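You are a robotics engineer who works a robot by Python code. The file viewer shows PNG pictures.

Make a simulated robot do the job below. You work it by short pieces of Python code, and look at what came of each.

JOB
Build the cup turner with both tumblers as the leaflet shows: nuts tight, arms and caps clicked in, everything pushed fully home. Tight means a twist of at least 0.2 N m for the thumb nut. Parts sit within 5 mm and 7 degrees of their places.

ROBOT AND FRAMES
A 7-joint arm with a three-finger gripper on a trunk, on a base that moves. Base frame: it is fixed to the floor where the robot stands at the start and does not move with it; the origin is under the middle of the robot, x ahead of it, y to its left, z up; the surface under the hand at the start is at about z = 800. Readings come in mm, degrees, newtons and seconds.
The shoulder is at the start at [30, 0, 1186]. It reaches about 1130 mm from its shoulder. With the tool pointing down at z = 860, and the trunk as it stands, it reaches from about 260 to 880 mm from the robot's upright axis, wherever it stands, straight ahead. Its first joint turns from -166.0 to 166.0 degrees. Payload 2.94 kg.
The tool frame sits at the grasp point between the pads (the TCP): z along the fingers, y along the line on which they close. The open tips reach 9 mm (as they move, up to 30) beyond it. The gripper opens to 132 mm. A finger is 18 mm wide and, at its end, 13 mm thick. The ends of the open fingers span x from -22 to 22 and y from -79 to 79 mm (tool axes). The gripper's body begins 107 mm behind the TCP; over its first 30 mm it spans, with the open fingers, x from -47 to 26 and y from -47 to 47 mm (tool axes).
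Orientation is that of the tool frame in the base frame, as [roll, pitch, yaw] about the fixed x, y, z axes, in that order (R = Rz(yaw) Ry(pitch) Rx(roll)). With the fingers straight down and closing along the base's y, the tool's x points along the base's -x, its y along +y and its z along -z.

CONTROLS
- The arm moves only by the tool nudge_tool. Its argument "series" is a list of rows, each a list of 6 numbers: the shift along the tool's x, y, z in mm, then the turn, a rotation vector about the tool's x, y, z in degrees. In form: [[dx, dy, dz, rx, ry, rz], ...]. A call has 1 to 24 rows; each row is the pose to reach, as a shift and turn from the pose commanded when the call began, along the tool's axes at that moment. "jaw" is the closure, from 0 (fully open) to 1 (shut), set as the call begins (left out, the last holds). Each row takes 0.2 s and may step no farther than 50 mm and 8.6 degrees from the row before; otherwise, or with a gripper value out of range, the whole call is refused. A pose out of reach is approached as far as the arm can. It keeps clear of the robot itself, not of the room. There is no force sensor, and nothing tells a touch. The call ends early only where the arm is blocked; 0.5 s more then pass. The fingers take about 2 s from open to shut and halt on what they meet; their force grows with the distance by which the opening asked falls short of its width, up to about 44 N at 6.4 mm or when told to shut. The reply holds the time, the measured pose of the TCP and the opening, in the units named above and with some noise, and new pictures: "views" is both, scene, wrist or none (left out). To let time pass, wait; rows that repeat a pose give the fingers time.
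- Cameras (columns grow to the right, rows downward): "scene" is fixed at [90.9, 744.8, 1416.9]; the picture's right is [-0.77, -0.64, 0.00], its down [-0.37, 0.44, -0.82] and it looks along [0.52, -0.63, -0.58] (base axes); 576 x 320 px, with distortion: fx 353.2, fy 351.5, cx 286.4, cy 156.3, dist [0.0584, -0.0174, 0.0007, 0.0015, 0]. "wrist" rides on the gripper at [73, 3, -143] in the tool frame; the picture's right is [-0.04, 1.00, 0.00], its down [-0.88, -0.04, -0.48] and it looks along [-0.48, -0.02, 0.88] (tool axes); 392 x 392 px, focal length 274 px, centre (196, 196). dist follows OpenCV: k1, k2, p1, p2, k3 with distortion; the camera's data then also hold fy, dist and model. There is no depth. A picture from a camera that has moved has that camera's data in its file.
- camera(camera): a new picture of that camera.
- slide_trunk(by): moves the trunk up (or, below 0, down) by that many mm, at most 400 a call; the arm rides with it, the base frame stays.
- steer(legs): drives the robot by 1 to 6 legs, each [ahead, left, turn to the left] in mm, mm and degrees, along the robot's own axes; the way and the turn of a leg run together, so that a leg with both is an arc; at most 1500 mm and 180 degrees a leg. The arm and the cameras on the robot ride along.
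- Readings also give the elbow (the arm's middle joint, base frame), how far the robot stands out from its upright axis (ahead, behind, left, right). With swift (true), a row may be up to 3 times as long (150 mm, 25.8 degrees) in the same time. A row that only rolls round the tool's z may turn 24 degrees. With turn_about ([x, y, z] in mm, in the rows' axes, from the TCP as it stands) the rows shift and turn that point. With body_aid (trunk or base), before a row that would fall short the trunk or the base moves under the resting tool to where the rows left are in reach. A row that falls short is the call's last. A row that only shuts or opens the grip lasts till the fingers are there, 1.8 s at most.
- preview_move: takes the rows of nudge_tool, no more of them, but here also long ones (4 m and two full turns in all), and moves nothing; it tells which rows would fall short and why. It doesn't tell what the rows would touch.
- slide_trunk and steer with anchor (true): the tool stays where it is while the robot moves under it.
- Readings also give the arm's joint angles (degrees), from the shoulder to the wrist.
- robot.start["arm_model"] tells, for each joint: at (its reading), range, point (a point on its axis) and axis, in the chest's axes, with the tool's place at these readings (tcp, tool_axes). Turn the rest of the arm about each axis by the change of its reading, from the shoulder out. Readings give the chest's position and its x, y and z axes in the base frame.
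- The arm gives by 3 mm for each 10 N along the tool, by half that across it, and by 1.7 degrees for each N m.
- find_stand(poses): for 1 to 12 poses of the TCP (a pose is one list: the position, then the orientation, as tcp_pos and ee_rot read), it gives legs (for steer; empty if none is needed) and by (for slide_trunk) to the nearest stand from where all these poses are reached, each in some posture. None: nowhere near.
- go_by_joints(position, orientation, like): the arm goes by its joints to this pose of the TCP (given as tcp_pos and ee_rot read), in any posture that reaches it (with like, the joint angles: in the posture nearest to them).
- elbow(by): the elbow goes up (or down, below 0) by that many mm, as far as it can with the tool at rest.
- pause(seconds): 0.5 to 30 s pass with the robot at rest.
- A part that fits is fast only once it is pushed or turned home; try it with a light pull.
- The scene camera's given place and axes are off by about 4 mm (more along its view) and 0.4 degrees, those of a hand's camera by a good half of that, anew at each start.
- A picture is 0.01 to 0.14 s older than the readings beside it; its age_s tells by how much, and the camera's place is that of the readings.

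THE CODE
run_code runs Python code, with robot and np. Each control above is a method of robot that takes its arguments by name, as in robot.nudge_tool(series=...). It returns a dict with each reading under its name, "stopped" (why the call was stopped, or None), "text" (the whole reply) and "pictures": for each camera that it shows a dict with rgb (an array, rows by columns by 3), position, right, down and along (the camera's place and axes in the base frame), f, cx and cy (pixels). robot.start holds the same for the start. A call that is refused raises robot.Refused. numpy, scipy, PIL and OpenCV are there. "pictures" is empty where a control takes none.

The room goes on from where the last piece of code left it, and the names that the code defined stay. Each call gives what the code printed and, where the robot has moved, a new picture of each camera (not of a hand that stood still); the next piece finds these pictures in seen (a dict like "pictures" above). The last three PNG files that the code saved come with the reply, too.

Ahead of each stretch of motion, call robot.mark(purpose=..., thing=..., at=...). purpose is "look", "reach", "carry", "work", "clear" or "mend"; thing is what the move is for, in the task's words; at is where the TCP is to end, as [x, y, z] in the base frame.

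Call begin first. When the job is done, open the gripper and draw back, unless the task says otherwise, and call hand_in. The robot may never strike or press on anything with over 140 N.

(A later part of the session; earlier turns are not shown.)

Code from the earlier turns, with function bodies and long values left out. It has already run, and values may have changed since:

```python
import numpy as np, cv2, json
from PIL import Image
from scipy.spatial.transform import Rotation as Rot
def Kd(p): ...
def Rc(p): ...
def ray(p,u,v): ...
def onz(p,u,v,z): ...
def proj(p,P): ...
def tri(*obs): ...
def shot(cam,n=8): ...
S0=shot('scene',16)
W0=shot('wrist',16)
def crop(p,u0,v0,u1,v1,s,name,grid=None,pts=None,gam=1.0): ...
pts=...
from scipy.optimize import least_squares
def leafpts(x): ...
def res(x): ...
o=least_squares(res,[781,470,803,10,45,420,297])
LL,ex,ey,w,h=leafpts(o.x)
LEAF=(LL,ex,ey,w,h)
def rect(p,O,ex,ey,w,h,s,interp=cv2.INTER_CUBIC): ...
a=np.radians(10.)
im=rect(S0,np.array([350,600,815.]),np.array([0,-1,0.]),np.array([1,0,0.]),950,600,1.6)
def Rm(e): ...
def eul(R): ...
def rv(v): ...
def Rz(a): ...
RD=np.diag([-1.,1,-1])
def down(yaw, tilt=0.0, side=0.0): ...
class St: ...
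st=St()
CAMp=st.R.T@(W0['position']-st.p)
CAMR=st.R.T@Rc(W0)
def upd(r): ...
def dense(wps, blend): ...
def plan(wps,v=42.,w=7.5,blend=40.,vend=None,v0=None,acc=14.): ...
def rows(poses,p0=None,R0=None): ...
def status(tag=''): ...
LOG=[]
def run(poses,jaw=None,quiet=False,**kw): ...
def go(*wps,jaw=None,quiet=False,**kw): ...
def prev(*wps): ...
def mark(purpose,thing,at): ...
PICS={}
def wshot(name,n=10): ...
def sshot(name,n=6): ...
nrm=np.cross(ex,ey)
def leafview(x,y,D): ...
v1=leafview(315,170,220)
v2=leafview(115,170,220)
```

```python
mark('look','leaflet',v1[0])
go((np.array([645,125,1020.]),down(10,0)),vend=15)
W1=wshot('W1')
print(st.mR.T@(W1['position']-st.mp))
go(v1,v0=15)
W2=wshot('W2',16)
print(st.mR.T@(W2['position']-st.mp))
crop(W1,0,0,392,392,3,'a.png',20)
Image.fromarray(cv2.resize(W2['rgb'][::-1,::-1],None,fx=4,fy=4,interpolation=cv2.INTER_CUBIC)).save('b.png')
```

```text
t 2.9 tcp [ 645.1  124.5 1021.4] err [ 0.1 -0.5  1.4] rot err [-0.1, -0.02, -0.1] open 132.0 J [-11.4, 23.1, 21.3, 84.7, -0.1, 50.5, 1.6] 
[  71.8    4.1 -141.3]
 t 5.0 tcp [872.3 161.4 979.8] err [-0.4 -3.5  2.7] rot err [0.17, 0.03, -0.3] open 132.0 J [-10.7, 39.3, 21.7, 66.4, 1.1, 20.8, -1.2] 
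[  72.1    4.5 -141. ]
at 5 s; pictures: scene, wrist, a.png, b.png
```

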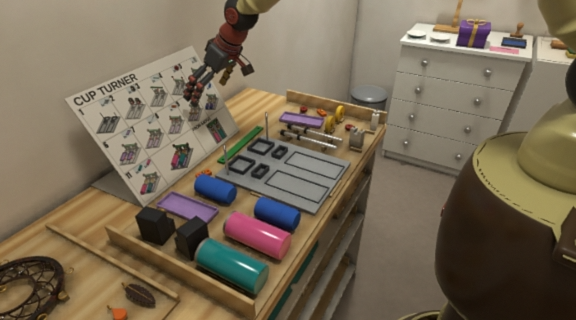

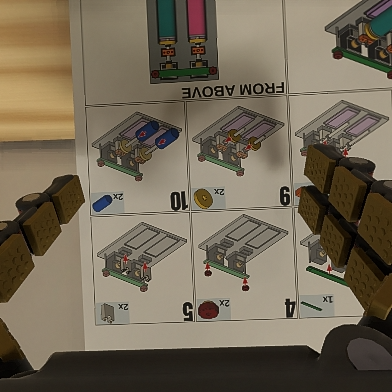

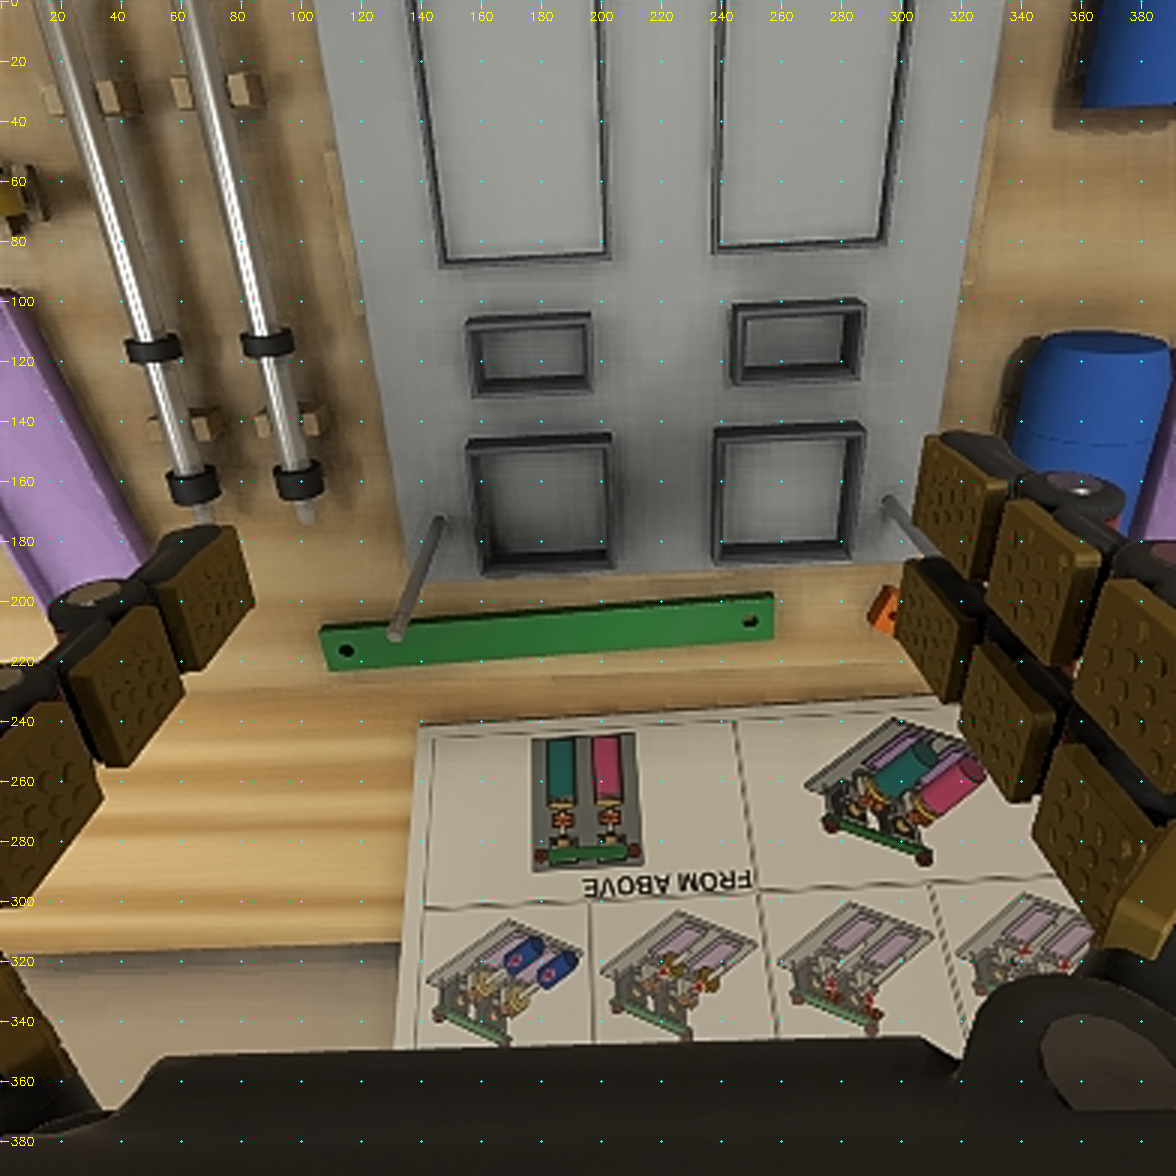

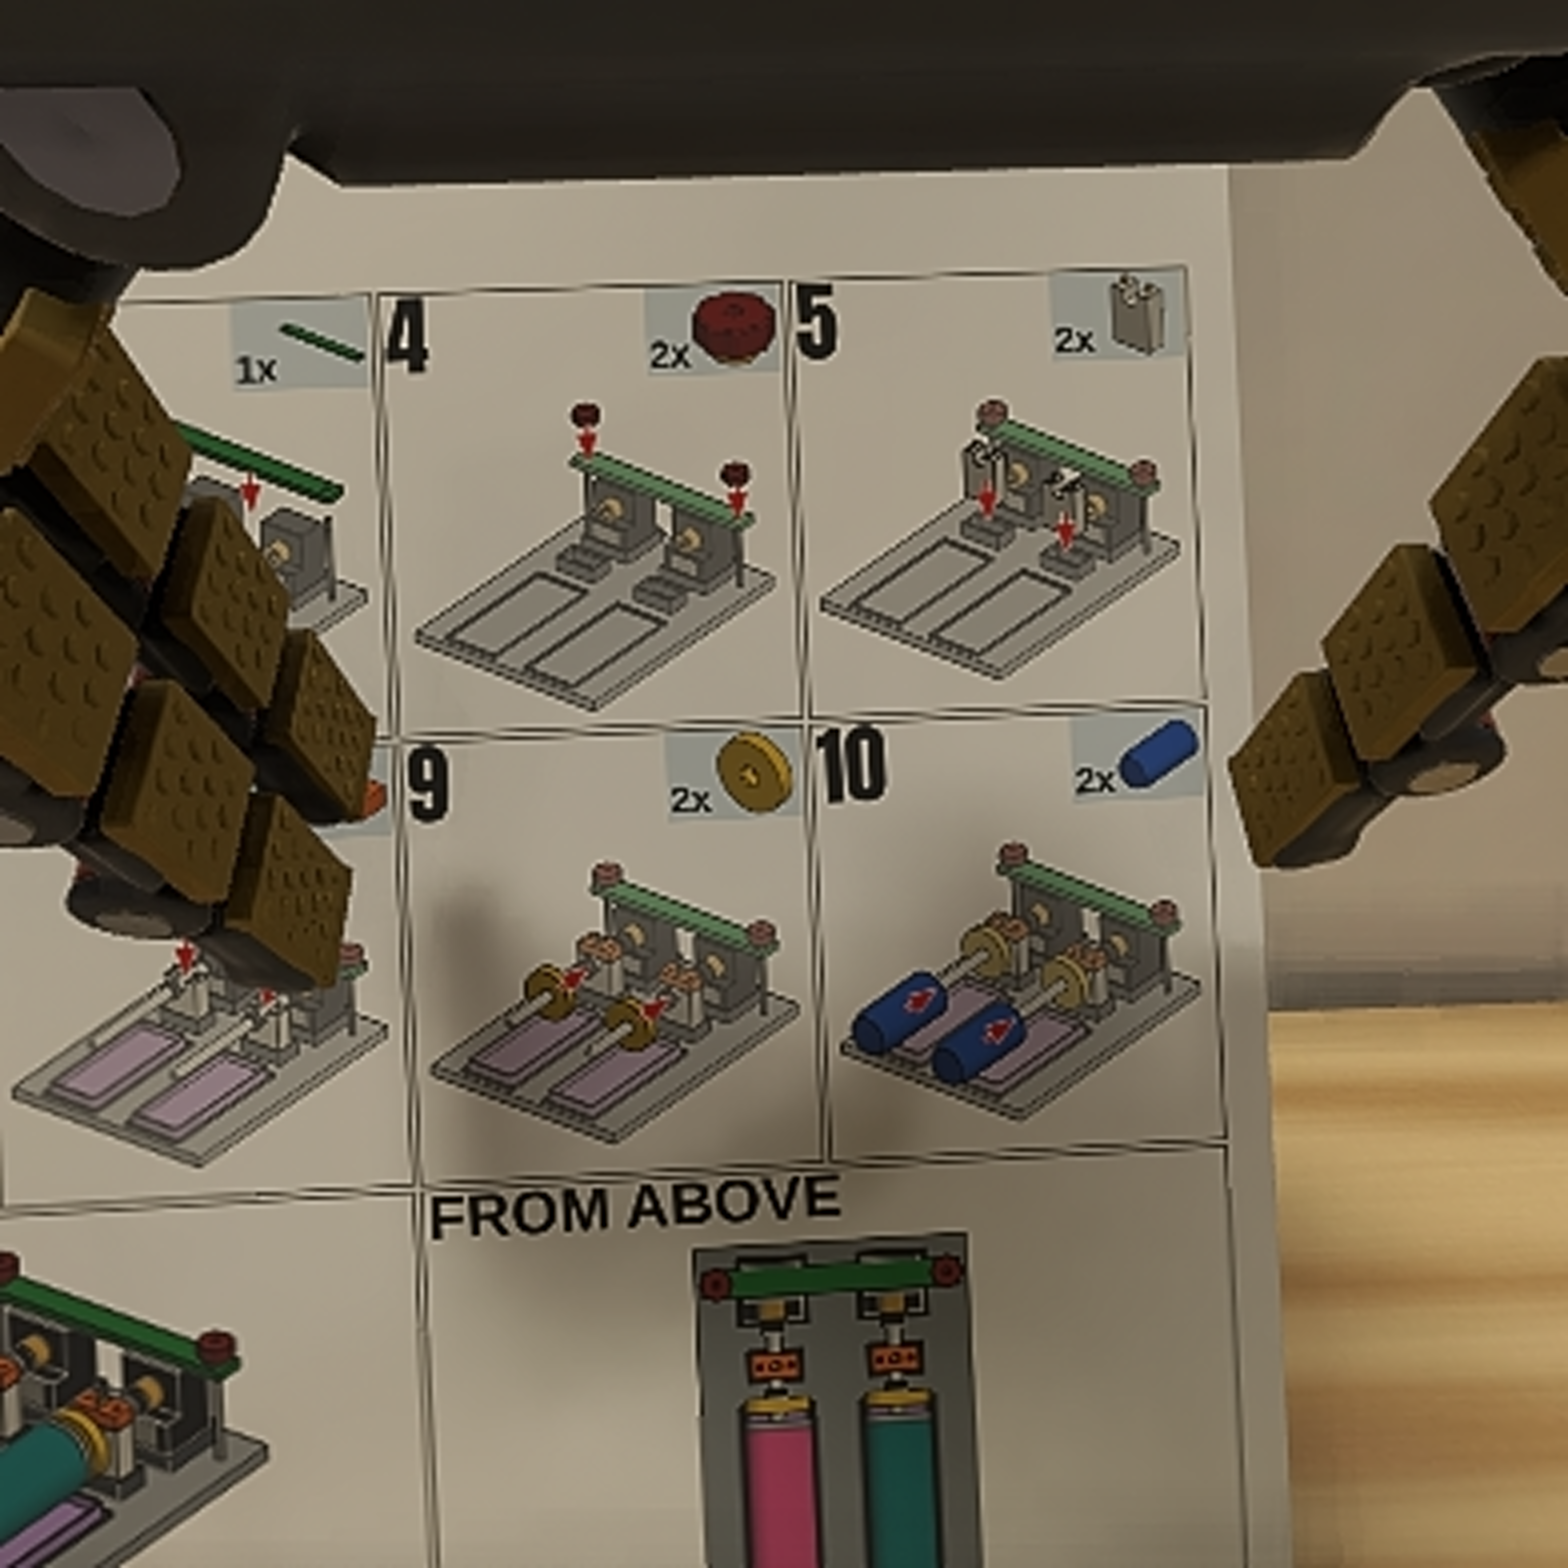

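```python
r=robot.camera(camera='wrist'); print(r.keys()); print({k:v for k,v in r['pictures']['wrist'].items() if k!='rgb'})
print({k:v for k,v in seen['wrist'].items() if k!='rgb'}); print(W2['position'])
print(st.last['text'])
for n in ['W0','W1','W2']:
    p=PICS[n]; print(n, p['tR'].T@(p['position']-p['tp']), np.round((p['tR'].T@Rc(p)),4).tolist())
go(v2)
W3=wshot('W3',16)
print(st.mR.T@(W3['position']-st.mp), np.round((st.mR.T@Rc(W3)),4).tolist())
Image.fromarray(cv2.resize(W3['rgb'][::-1,::-1],None,fx=4,fy=4,interpolation=cv2.INTER_CUBIC)).save('b.png')
```

```text
dict_keys(['stopped', 'text', 'taken', 'pictures'])
{'position': array([ 738.8,  139.8, 1062.4]), 'right': array([-0.2,  1. ,  0. ]), 'down': array([0.5, 0.1, 0.9]), 'along': array([ 0.9,  0.1, -0.5]), 'f': 274.3, 'cx': 196.0, 'cy': 196.0, 'age_s': 0.078}
{'position': array([ 738.8,  139.8, 1062.4]), 'right': array([-0.2,  1. ,  0. ]), 'down': array([0.5, 0.1, 0.9]), 'along': array([ 0.9,  0.1, -0.5]), 'f': 274.3, 'cx': 196.0, 'cy': 196.0, 'age_s': 0.078}
[ 738.8  139.8 1062.4]
time: 5.0
tcp_pos: [872.3, 161.4, 979.8]
ee_rot: [179.8, 31.5, -169.1]
opening: 132.0
joint angles: [-10.7, 39.3, 21.7, 66.4, 1.1, 20.8, -1.2]
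elbow: [381.2, 66.5, 1428.7]
joints allow a turn about the tool's z of: [170.0, -170.0]
trunk travel left (down, up): [-250.0, 290.0]
robot x, y, heading: [-0.2, -3.0, 0.0]
stands out: [900.0, 270.0, 276.0, 270.0]
chest position: [7.1, 1.3, 1186.1]
chest axes: [[1.0, 0.0, -0.0063], [0.0, 1.0, -0.002], [0.0063, 0.002, 1.0]]
W0 [  71.9    3.  -142.3] [[-0.0458, -0.878, -0.4764], [0.999, -0.0401, -0.0221], [0.0003, -0.4769, 0.8789]]
W1 [  71.8    4.1 -141.3] [[-0.0433, -0.8787, -0.4754], [0.9991, -0.0378, -0.0211], [0.0005, -0.4759, 0.8795]]
W2 [  72.1    4.5 -141. ] [[-0.0439, -0.8794, -0.474], [0.999, -0.0384, -0.0214], [0.0006, -0.4745, 0.8803]]
 t 6.9 tcp [836.6 356.  980.1] err [ 3.1 -5.   3. ] rot err [0.08, 0.02, -0.35] open 132.0 J [-26.1, 43.0, 21.0, 60.0, -17.8, 26.1, 29.2] 
[  73.3    5.  -141.9] [[-0.0436, -0.8785, -0.4758], [0.9991, -0.038, -0.0214], [0.0007, -0.4763, 0.8793]]
at 7 s; pictures: scene, wrist, b.png
```

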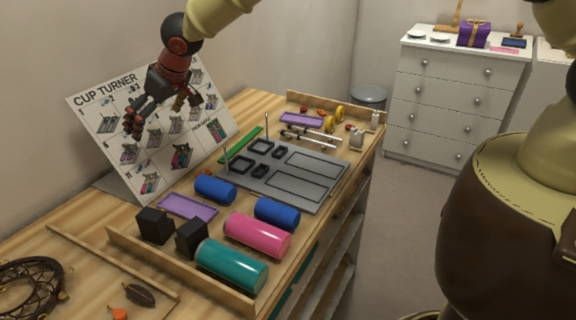

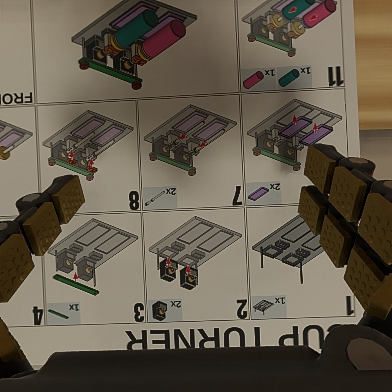

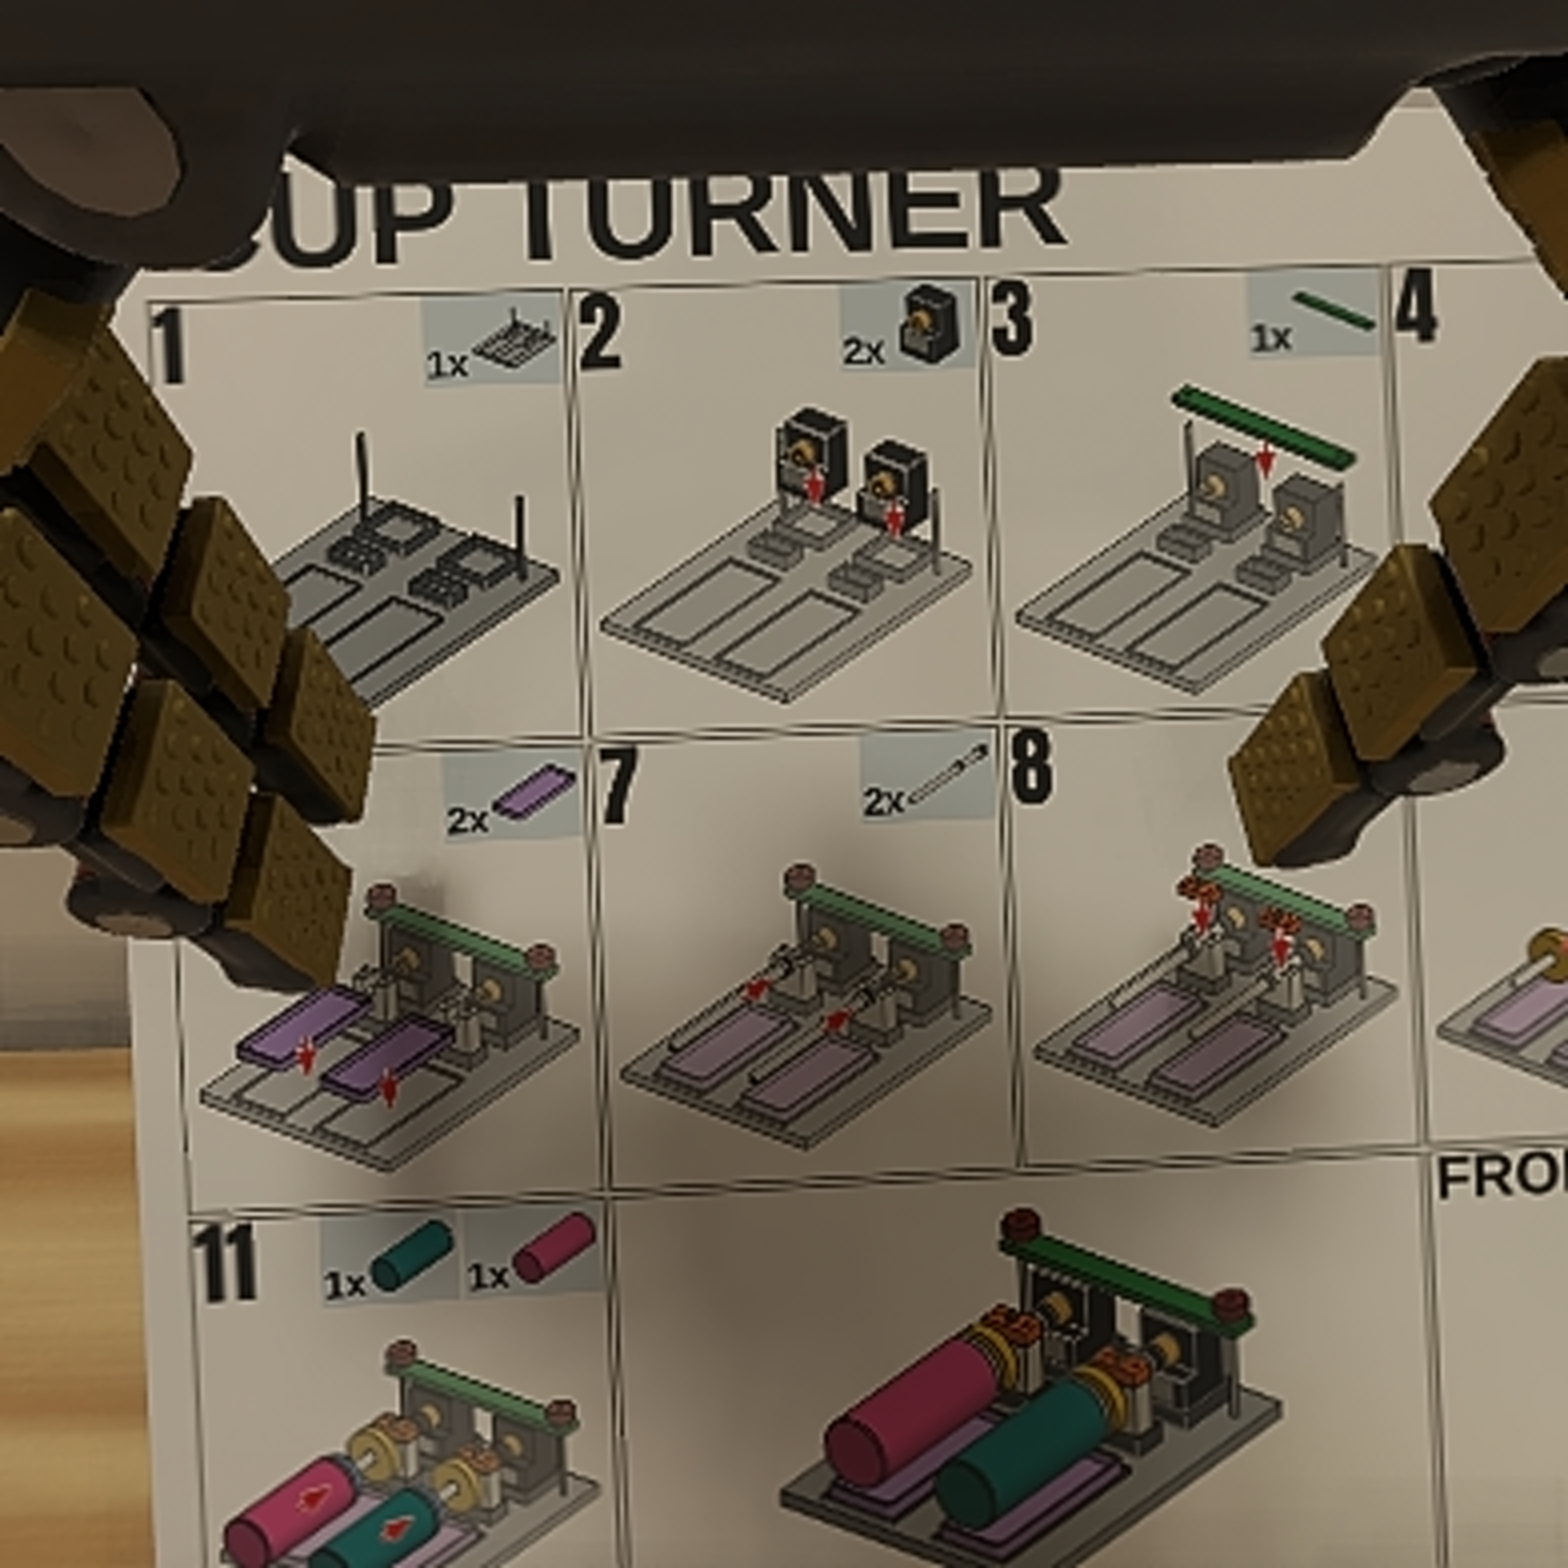

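```python
W3b=shot('wrist',40)
A=W3b['rgb'][::-1,::-1]; B=W2['rgb'][::-1,::-1]
def enh(im,s):
    f=im.astype(np.float32); f=(f-f.min())/(np.percentile(f,99.5)-f.min()); f=np.clip(f,0,1)**0.8
    return cv2.resize((f*255).astype(np.uint8),None,fx=s,fy=s,interpolation=cv2.INTER_LANCZOS4)
Image.fromarray(enh(A[182:296,150:356],8)).save('a.png')
Image.fromarray(np.hstack([enh(A[296:392,190:325],8),enh(B[296:392,170:250],8)])).save('b.png')
Image.fromarray(enh(B[180:290,100:308],8)).save('c.png')
```

```text
at 7 s; pictures: a.png, b.png, c.png
```

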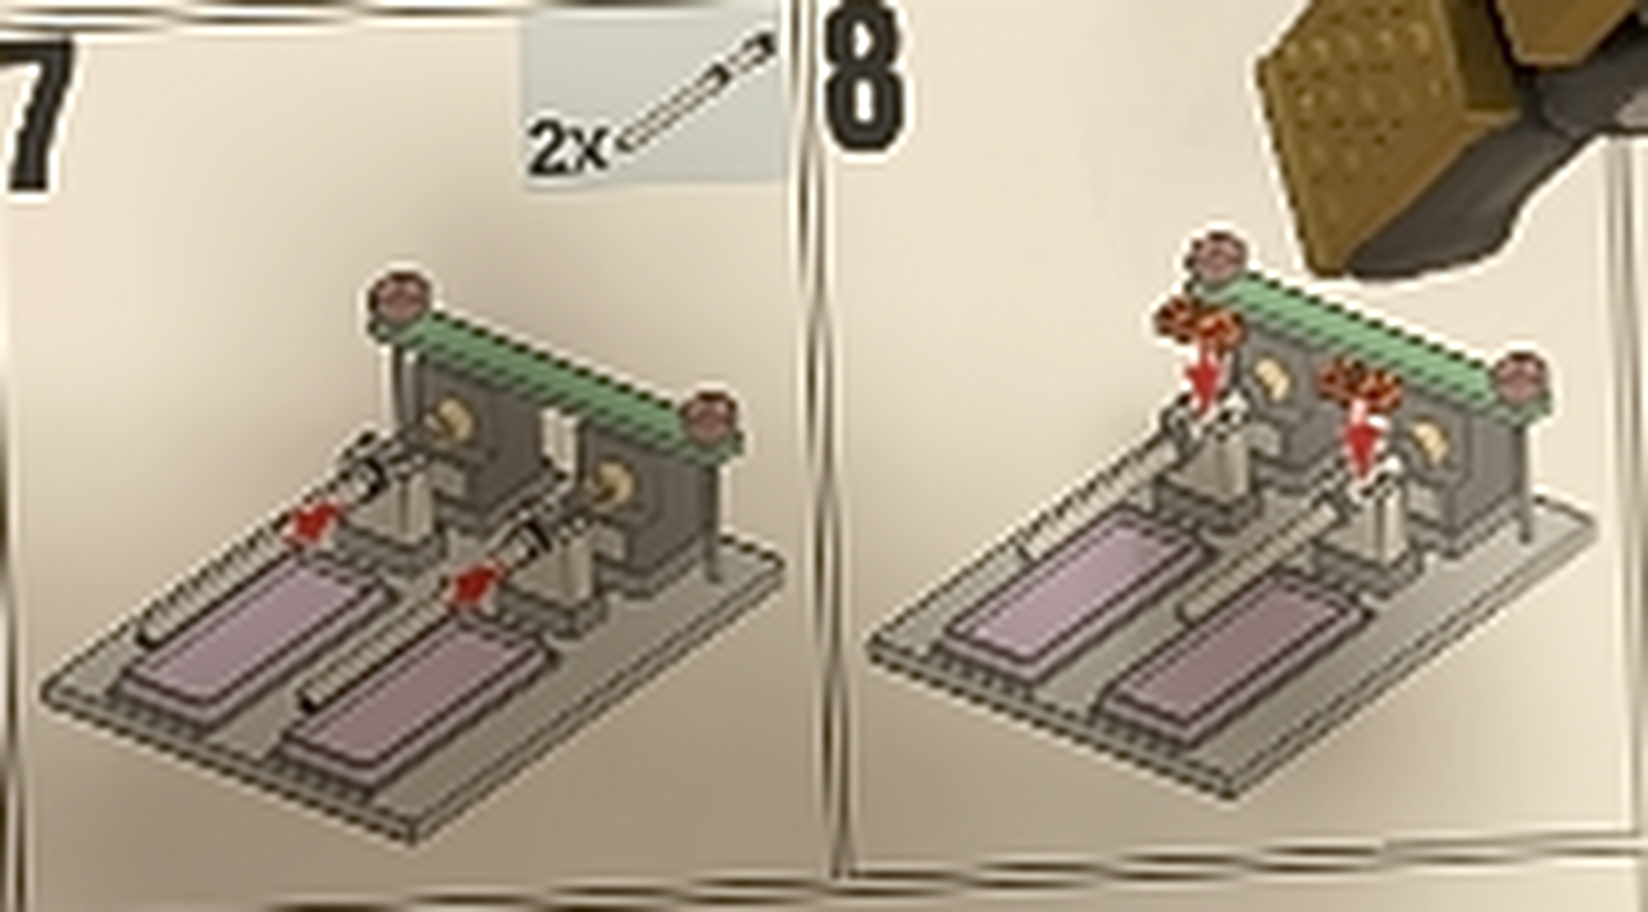

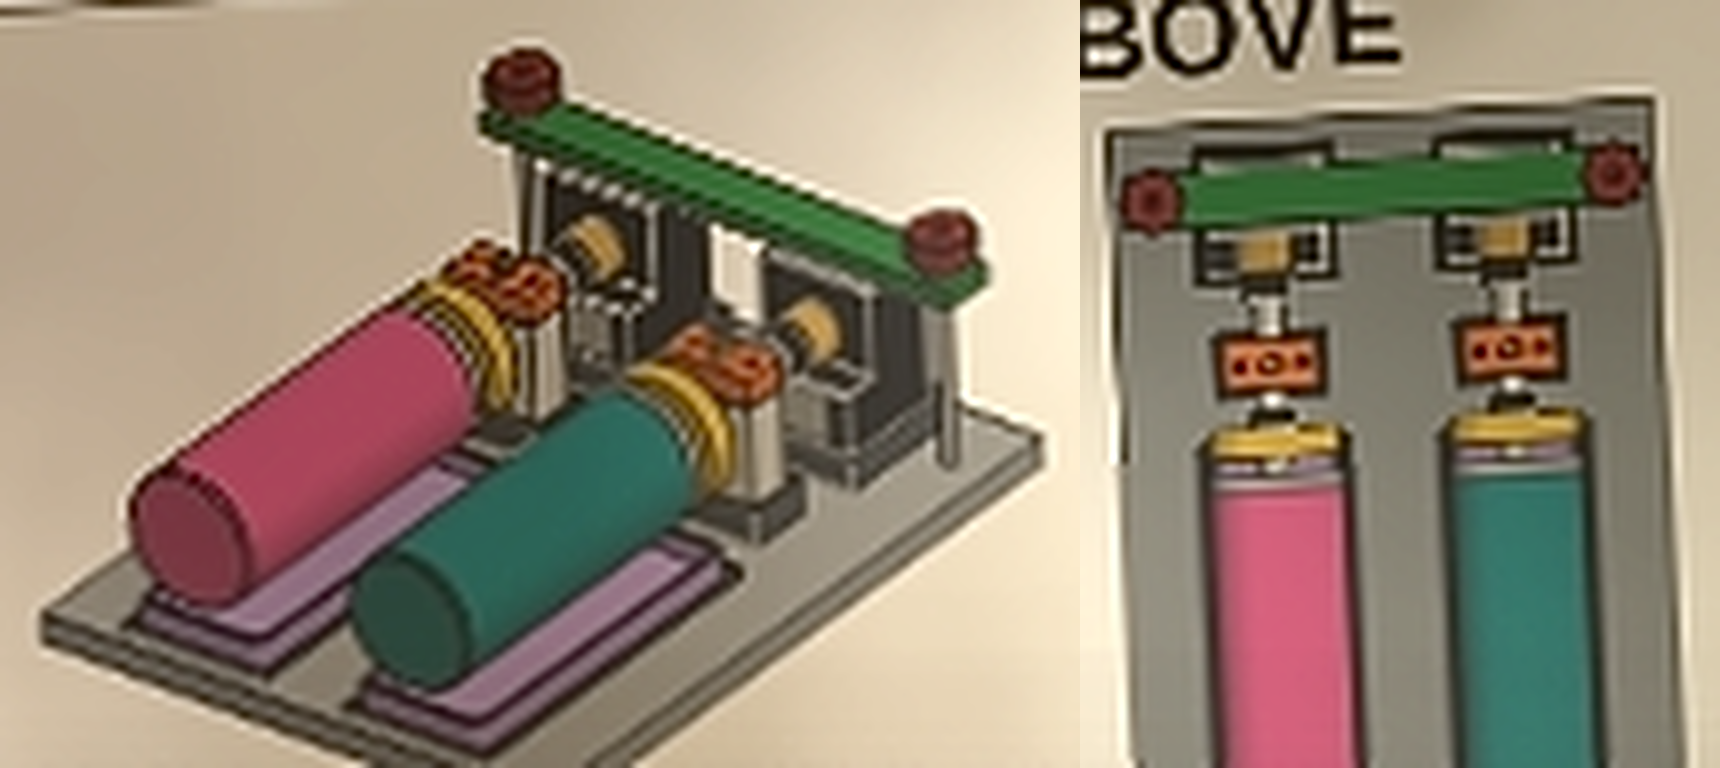

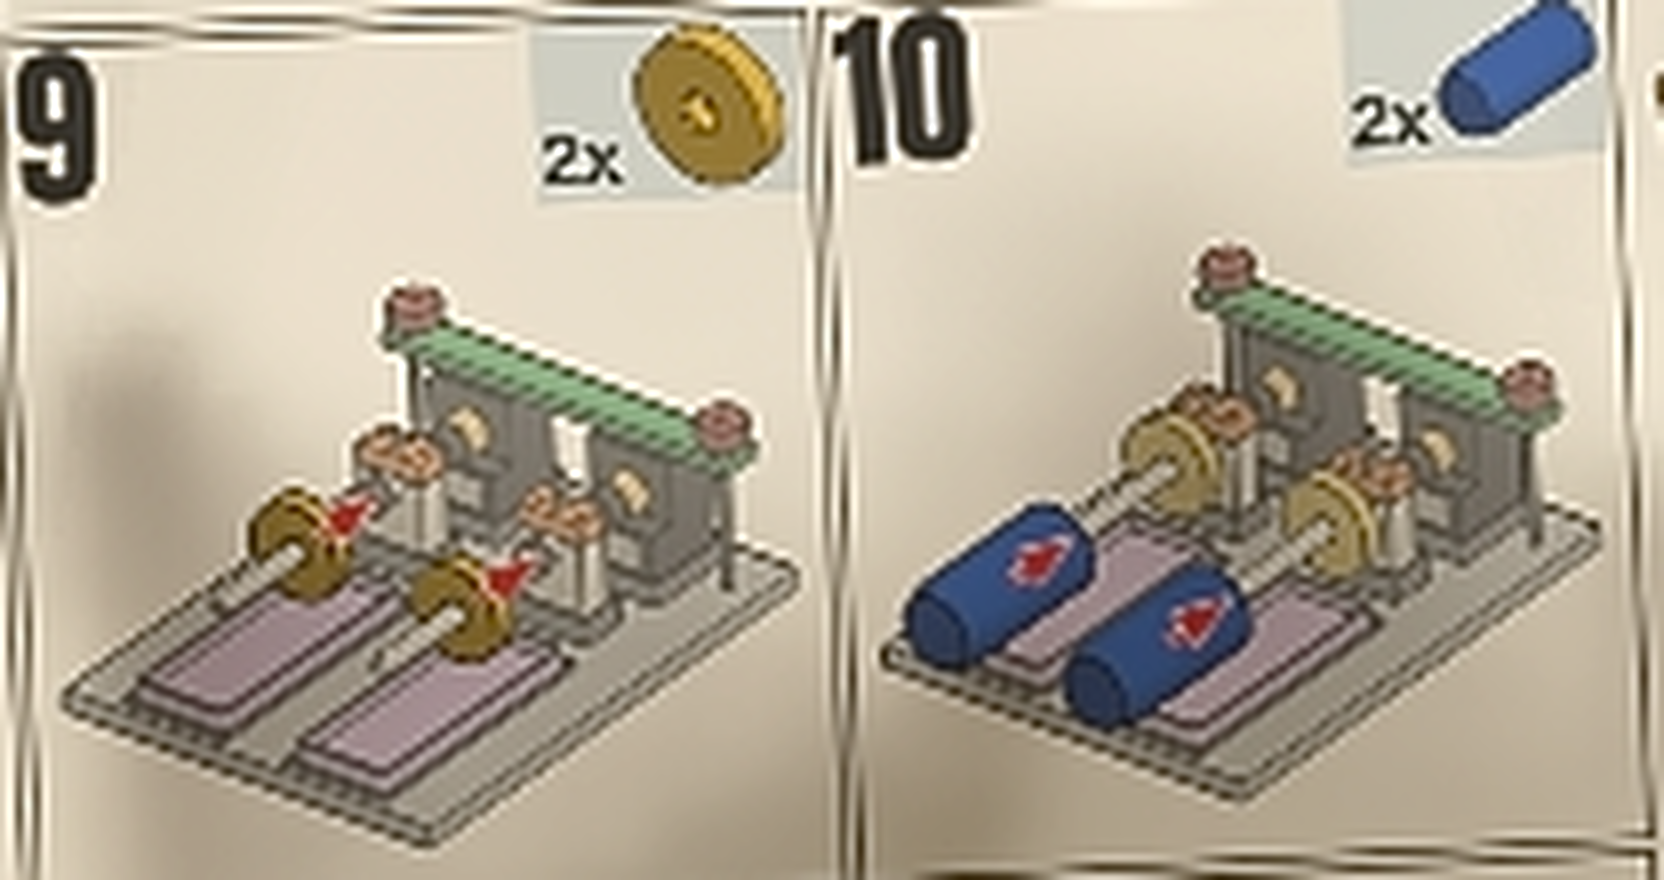

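```python
CAMp=np.array([72.6,3.4,-142.6]); CAMR=Rot.from_matrix([PICS[n]['tR'].T@Rc(PICS[n]) for n in ['W0','W1','W2','W3']]).mean().as_matrix()
def tcp_of(p):
    R=Rc(p)@CAMR.T; return p['position']-R@CAMp,R
for n in ['W0','W1','W2','W3']: print(n,tcp_of(PICS[n])[0],PICS[n]['tp'],np.round(eul(tcp_of(PICS[n])[1]),2).tolist())
for z in [880,890]:
    for nm,L in {'m1':[(146,206),(135.5,216.5),(155.5,221.5),(165.5,210.5)],'m2':[(196,215.5),(176,229),(186.5,236.3),(206.5,222)]}.items():
        P=np.array([onz(S0,*q,z) for q in L]); d=np.roll(P,-1,0)-P
        print(z,nm,P.mean(0),np.linalg.norm(d,axis=1),np.degrees(np.arctan2(d[:,1],d[:,0])))
print(onz(S0,161.5,245,812),onz(S0,155.5,221.5,888),onz(S0,191,260,812),onz(S0,186.5,236.3,888))
crop(W1,125,70,315,225,8,'a.png',10)
crop(S0,125,195,225,270,14,'b.png',5,gam=0.55)
```

```text
W0 [ 493.   -72.8 1061.4] [ 492.2  -72.3 1061.6] [179.99, -0.03, -179.99]
W1 [ 645.7  125.3 1020.1] [ 645.1  124.5 1021.4] [-179.9, 0.0, -170.05]
W2 [873.2 162.7 978.5] [872.3 161.4 979.8] [179.81, 31.41, -169.09]
W3 [836.1 357.5 979.2] [836.6 356.  980.1] [179.93, 31.53, -169.06]
880 m1 [662.8 506.7 880. ] [33.8 48.4 34.3 48.3] [ 109.9 -158.3  -69.8   22.3]
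880 m2 [567.9 474.1 880. ] [49.9 32.3 50.3 32. ] [  89.4 -177.7  -90.2    3.1]
890 m1 [652.2 511.1 890. ] [33.2 47.5 33.7 47.4] [ 109.9 -158.3  -69.8   22.3]
890 m2 [559.  479.1 890. ] [49.  31.7 49.4 31.4] [  89.4 -177.7  -90.2    3.1]
[632.  516.7 812. ] [626.4 517.1 888. ] [550.2 501.5 812. ] [545.1 502.1 888. ]
at 7 s; pictures: a.png, b.png
```

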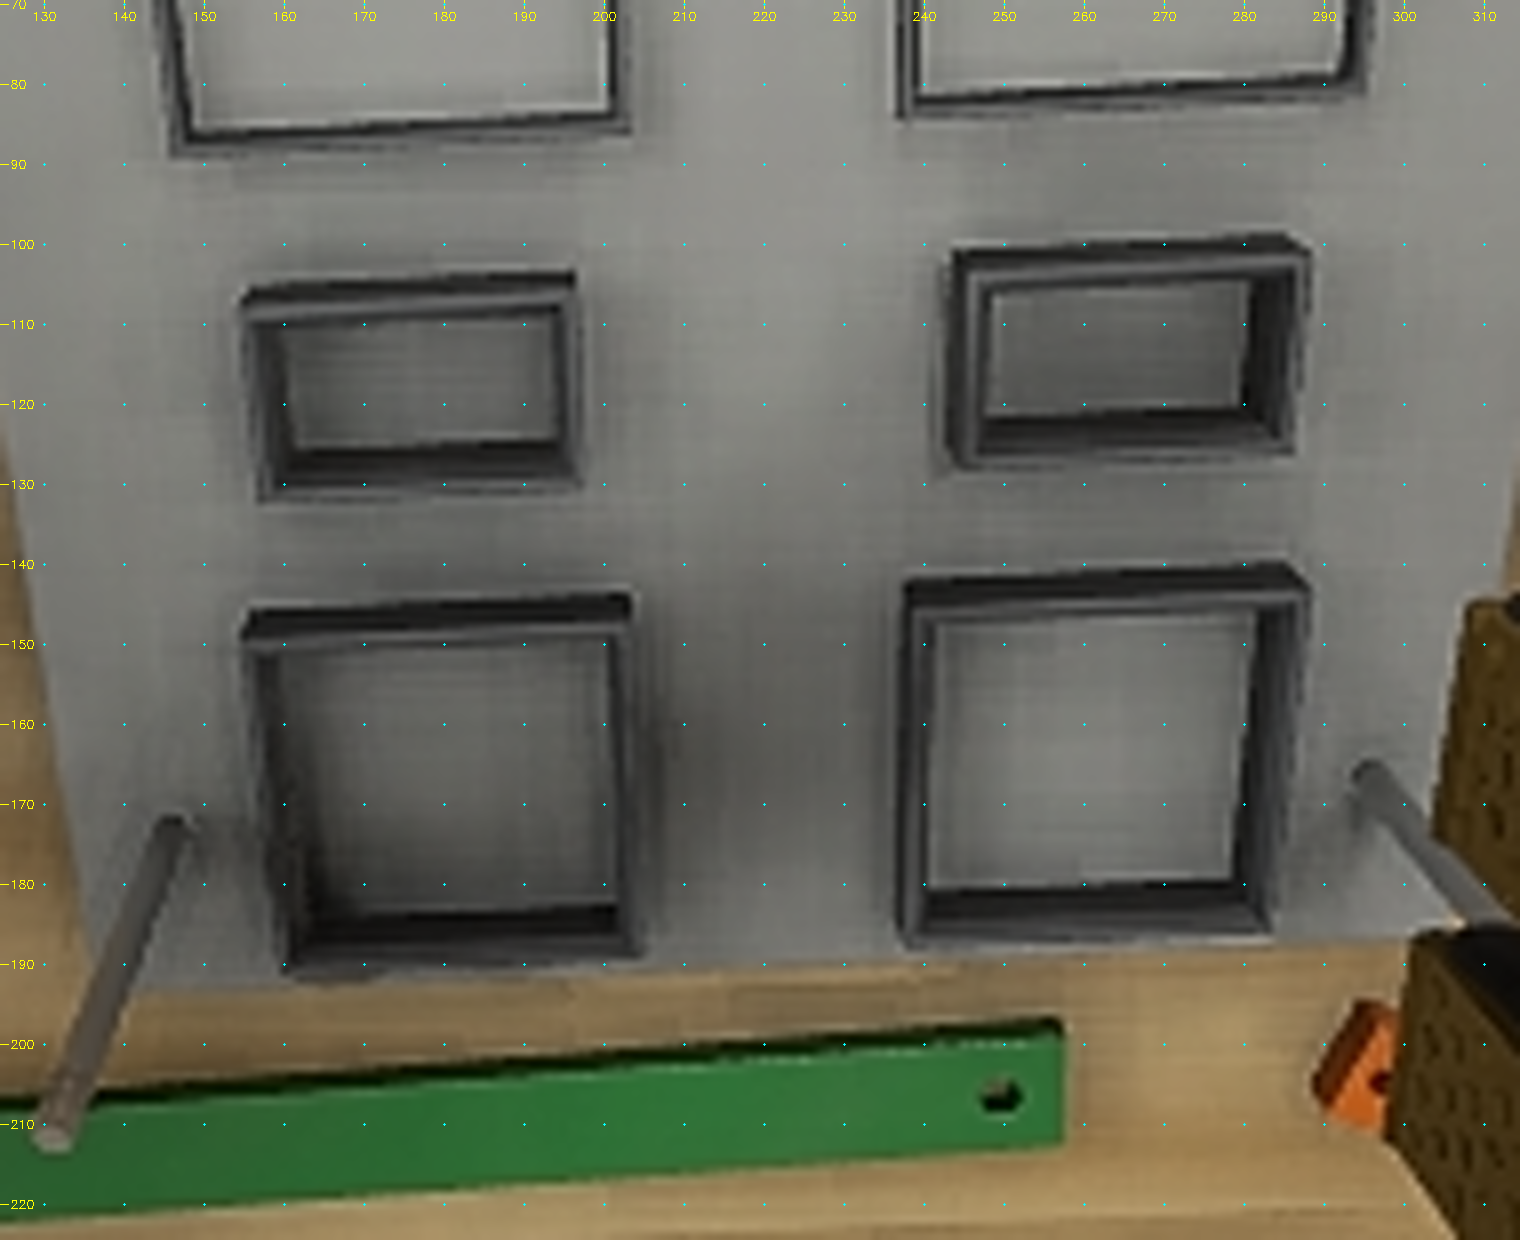

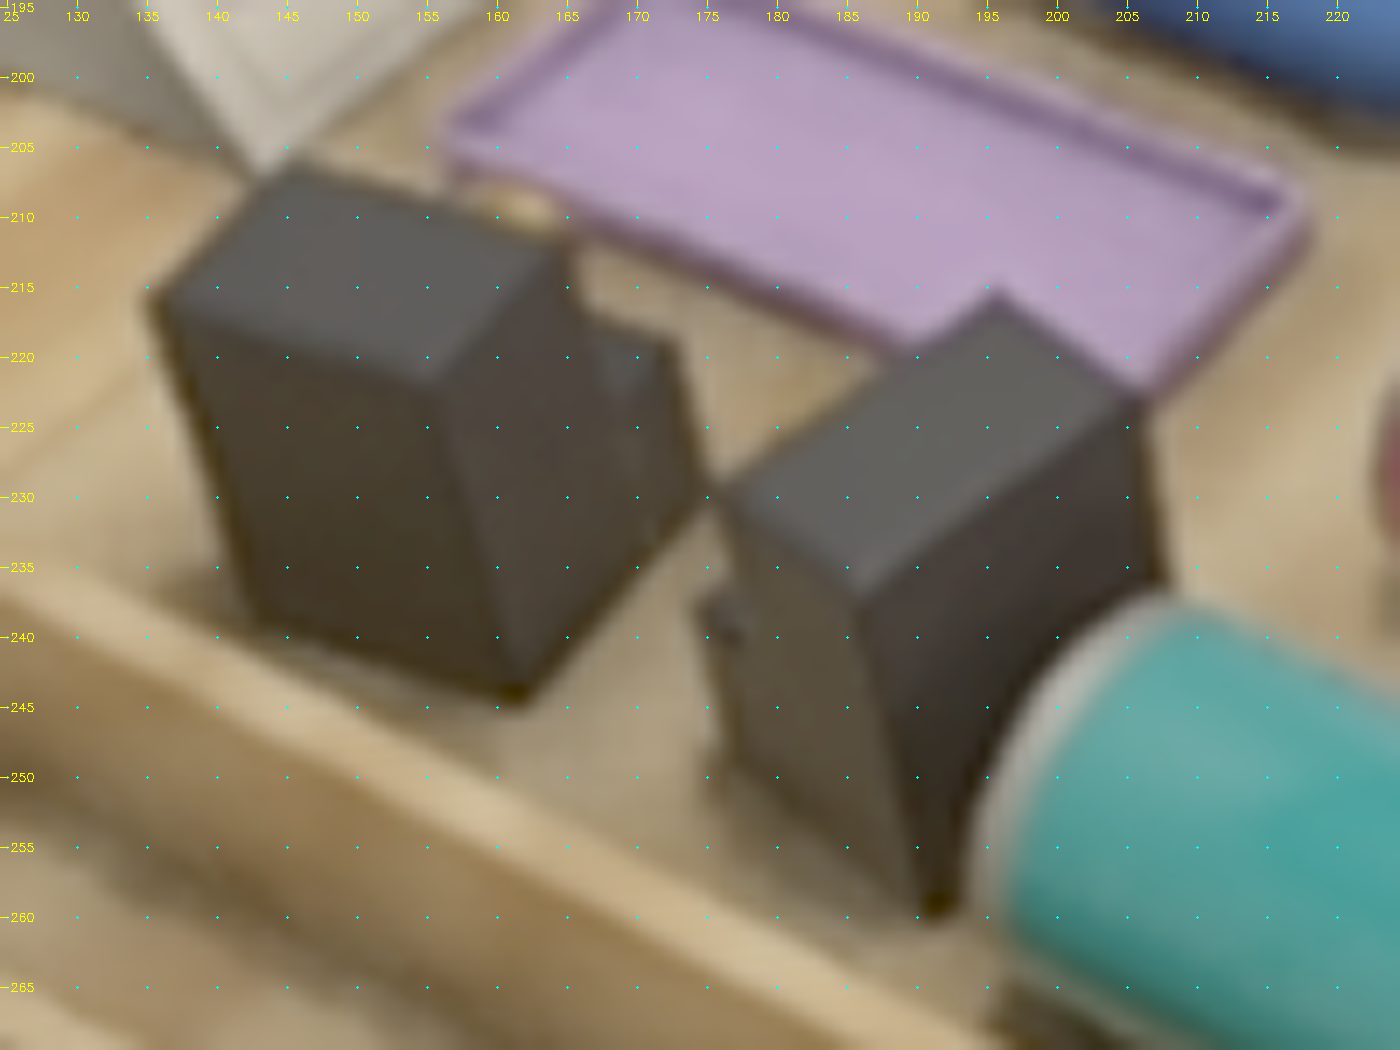

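```python
def cur():
    p=robot.camera(camera='wrist')['pictures']['wrist']; return tcp_of(p)
def sync():
    st.p,st.R=cur()
SAMP=[]
def wshot(name,n=12):
    p=shot('wrist',n); p['position']=p['all'][-1]['position']
    for k in ['right','down','along']: p[k]=p['all'][-1][k]
    del p['all']; p['tp'],p['tR']=tcp_of(p); p['rp']=st.mp.copy(); p['rR']=st.mR.copy(); p['cp']=st.p.copy(); p['cR']=st.R.copy(); p['open']=st.last['opening']; PICS[name]=p
    print(name,'settled',p['tp'],'err',p['tp']-st.p,np.round(Rot.from_matrix(p['tR']@st.R.T).as_rotvec(degrees=True),2).tolist())
    return p
for n in ['W0','W1','W2','W3']: PICS[n]['tp'],PICS[n]['tR']=tcp_of(PICS[n])
sync()
def J(w): return float(np.clip(1-w/132.,0,1))
mark('reach','motor',[658,509,906])
go((np.array([635,498,980.]),down(21)),jaw=J(60))
W4=wshot('W4'); S4=sshot('S4')
crop(W4,0,0,392,392,4,'a.png',20,gam=0.7)
```

```text
t 8.9 tcp [631.9 499.6 979.3] err [-3.1  1.6 -0.7] rot err [-0.06, -0.13, 0.4] open 59.8 J [-39.7, 48.7, 13.1, 54.9, 0.0, 62.8, 18.3] 
W4 settled [631.9 499.6 979.2] err [-3.1  1.6 -0.8] [-0.02, -0.02, 0.45]
at 9 s; pictures: scene, wrist, a.png
```

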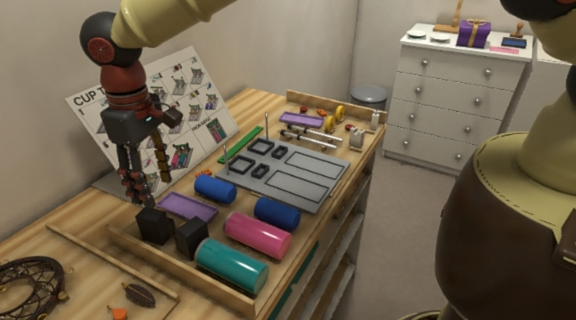

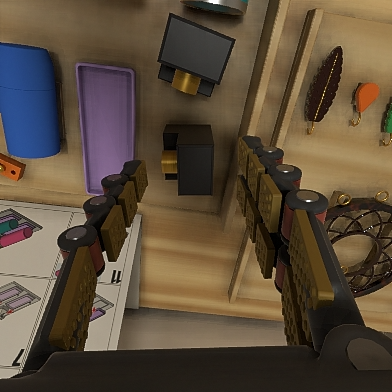

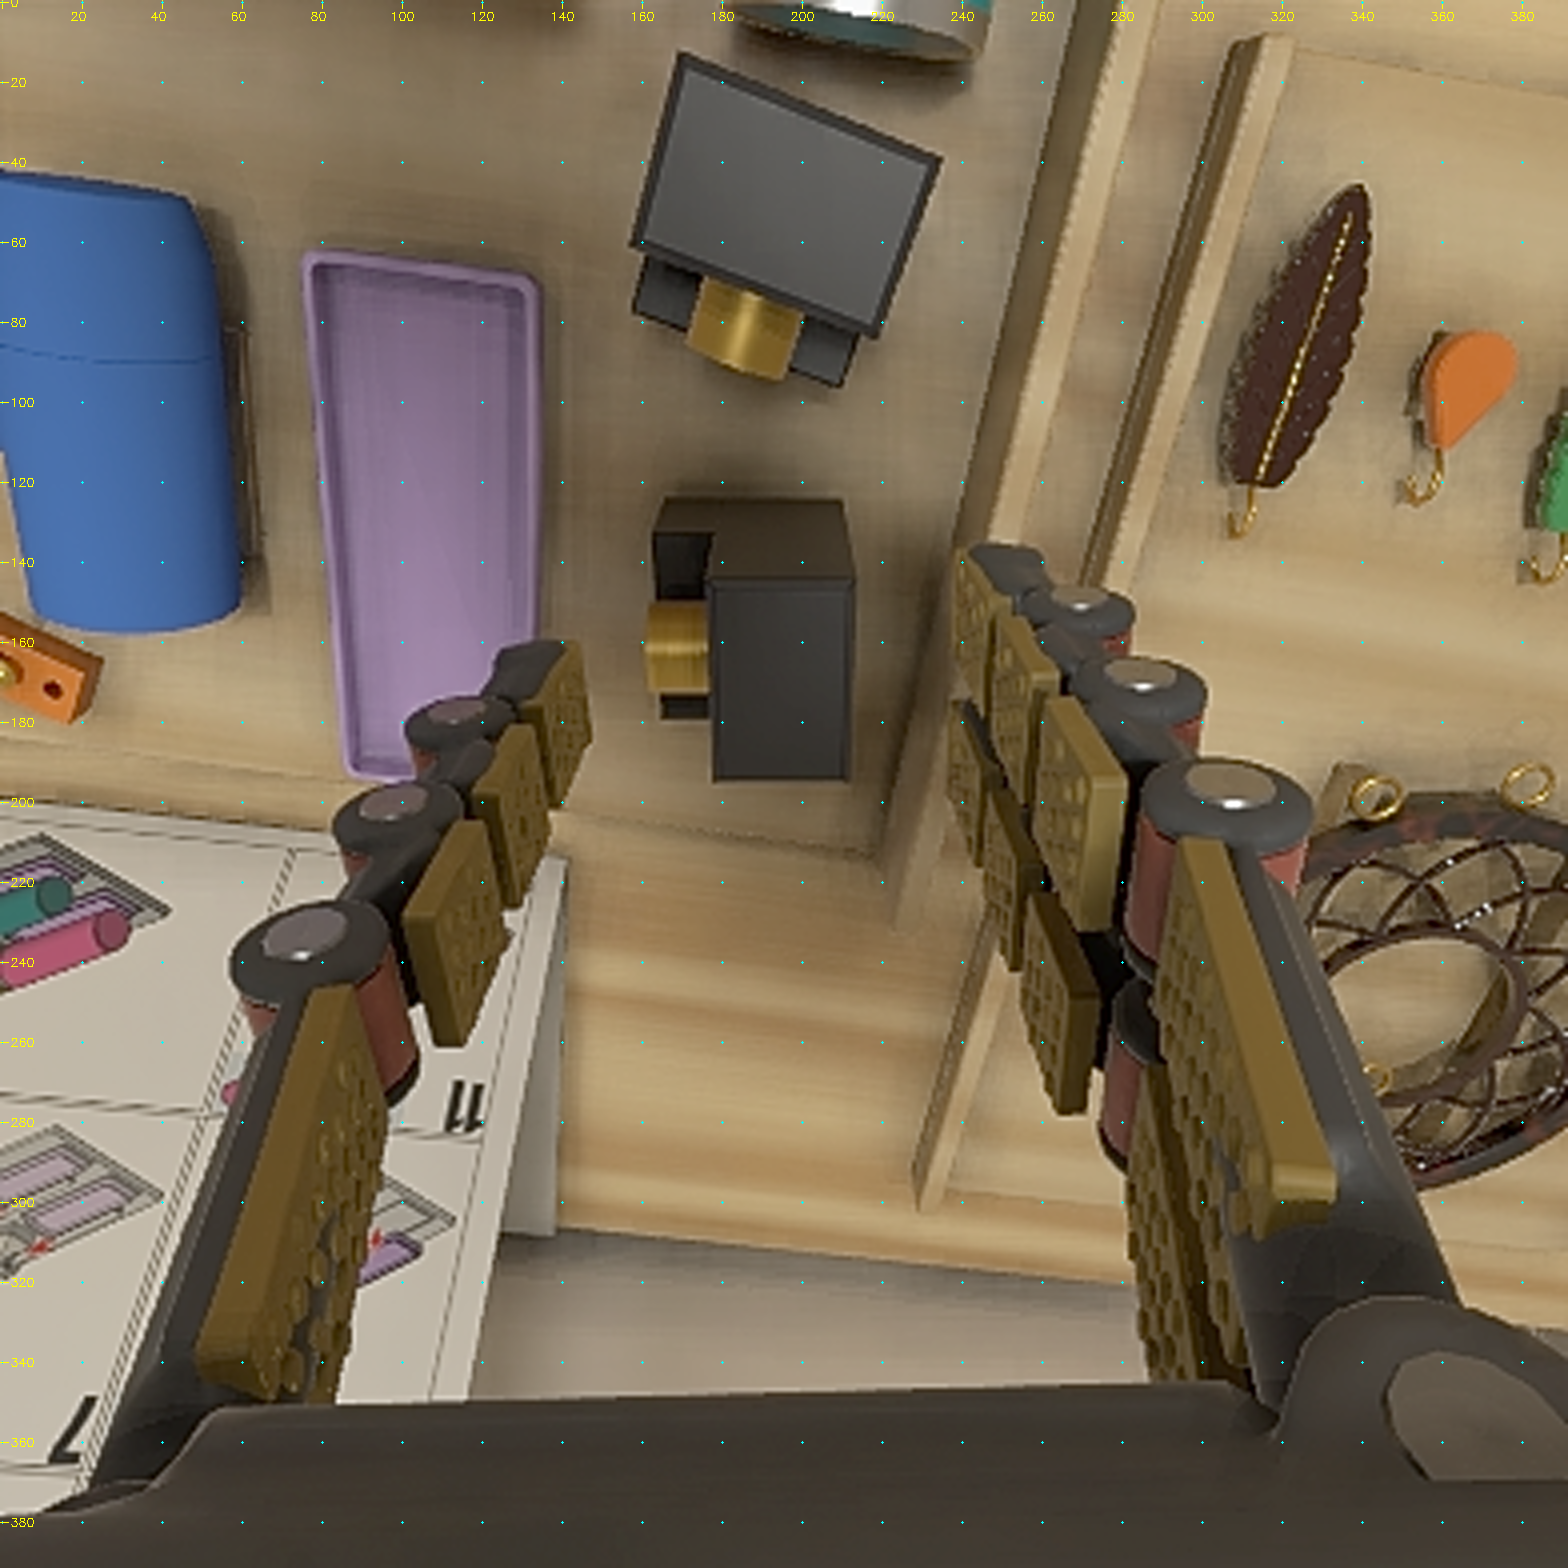

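```python
# restore the original book-keeping of the commanded pose
Rm3,pm3=W3['tR'],W3['tp']; dR=v2[1]@Rm3.T
st.p,st.R=v2[0]+dR@(st.p-pm3),dR@st.R; print(st.p,eul(st.R),W4['tp']-st.p)
crop(W4,115,115,270,235,10,'a.png',10,gam=0.6)
crop(W4,150,5,245,105,12,'b.png',10,gam=0.6)
crop(S4,95,140,215,265,10,'c.png',10,gam=0.6)
```

```text
[631.6 500.3 977.8] [-179.9   -0.  -158.7] [ 0.3 -0.7  1.4]
at 9 s; pictures: a.png, b.png, c.png
```

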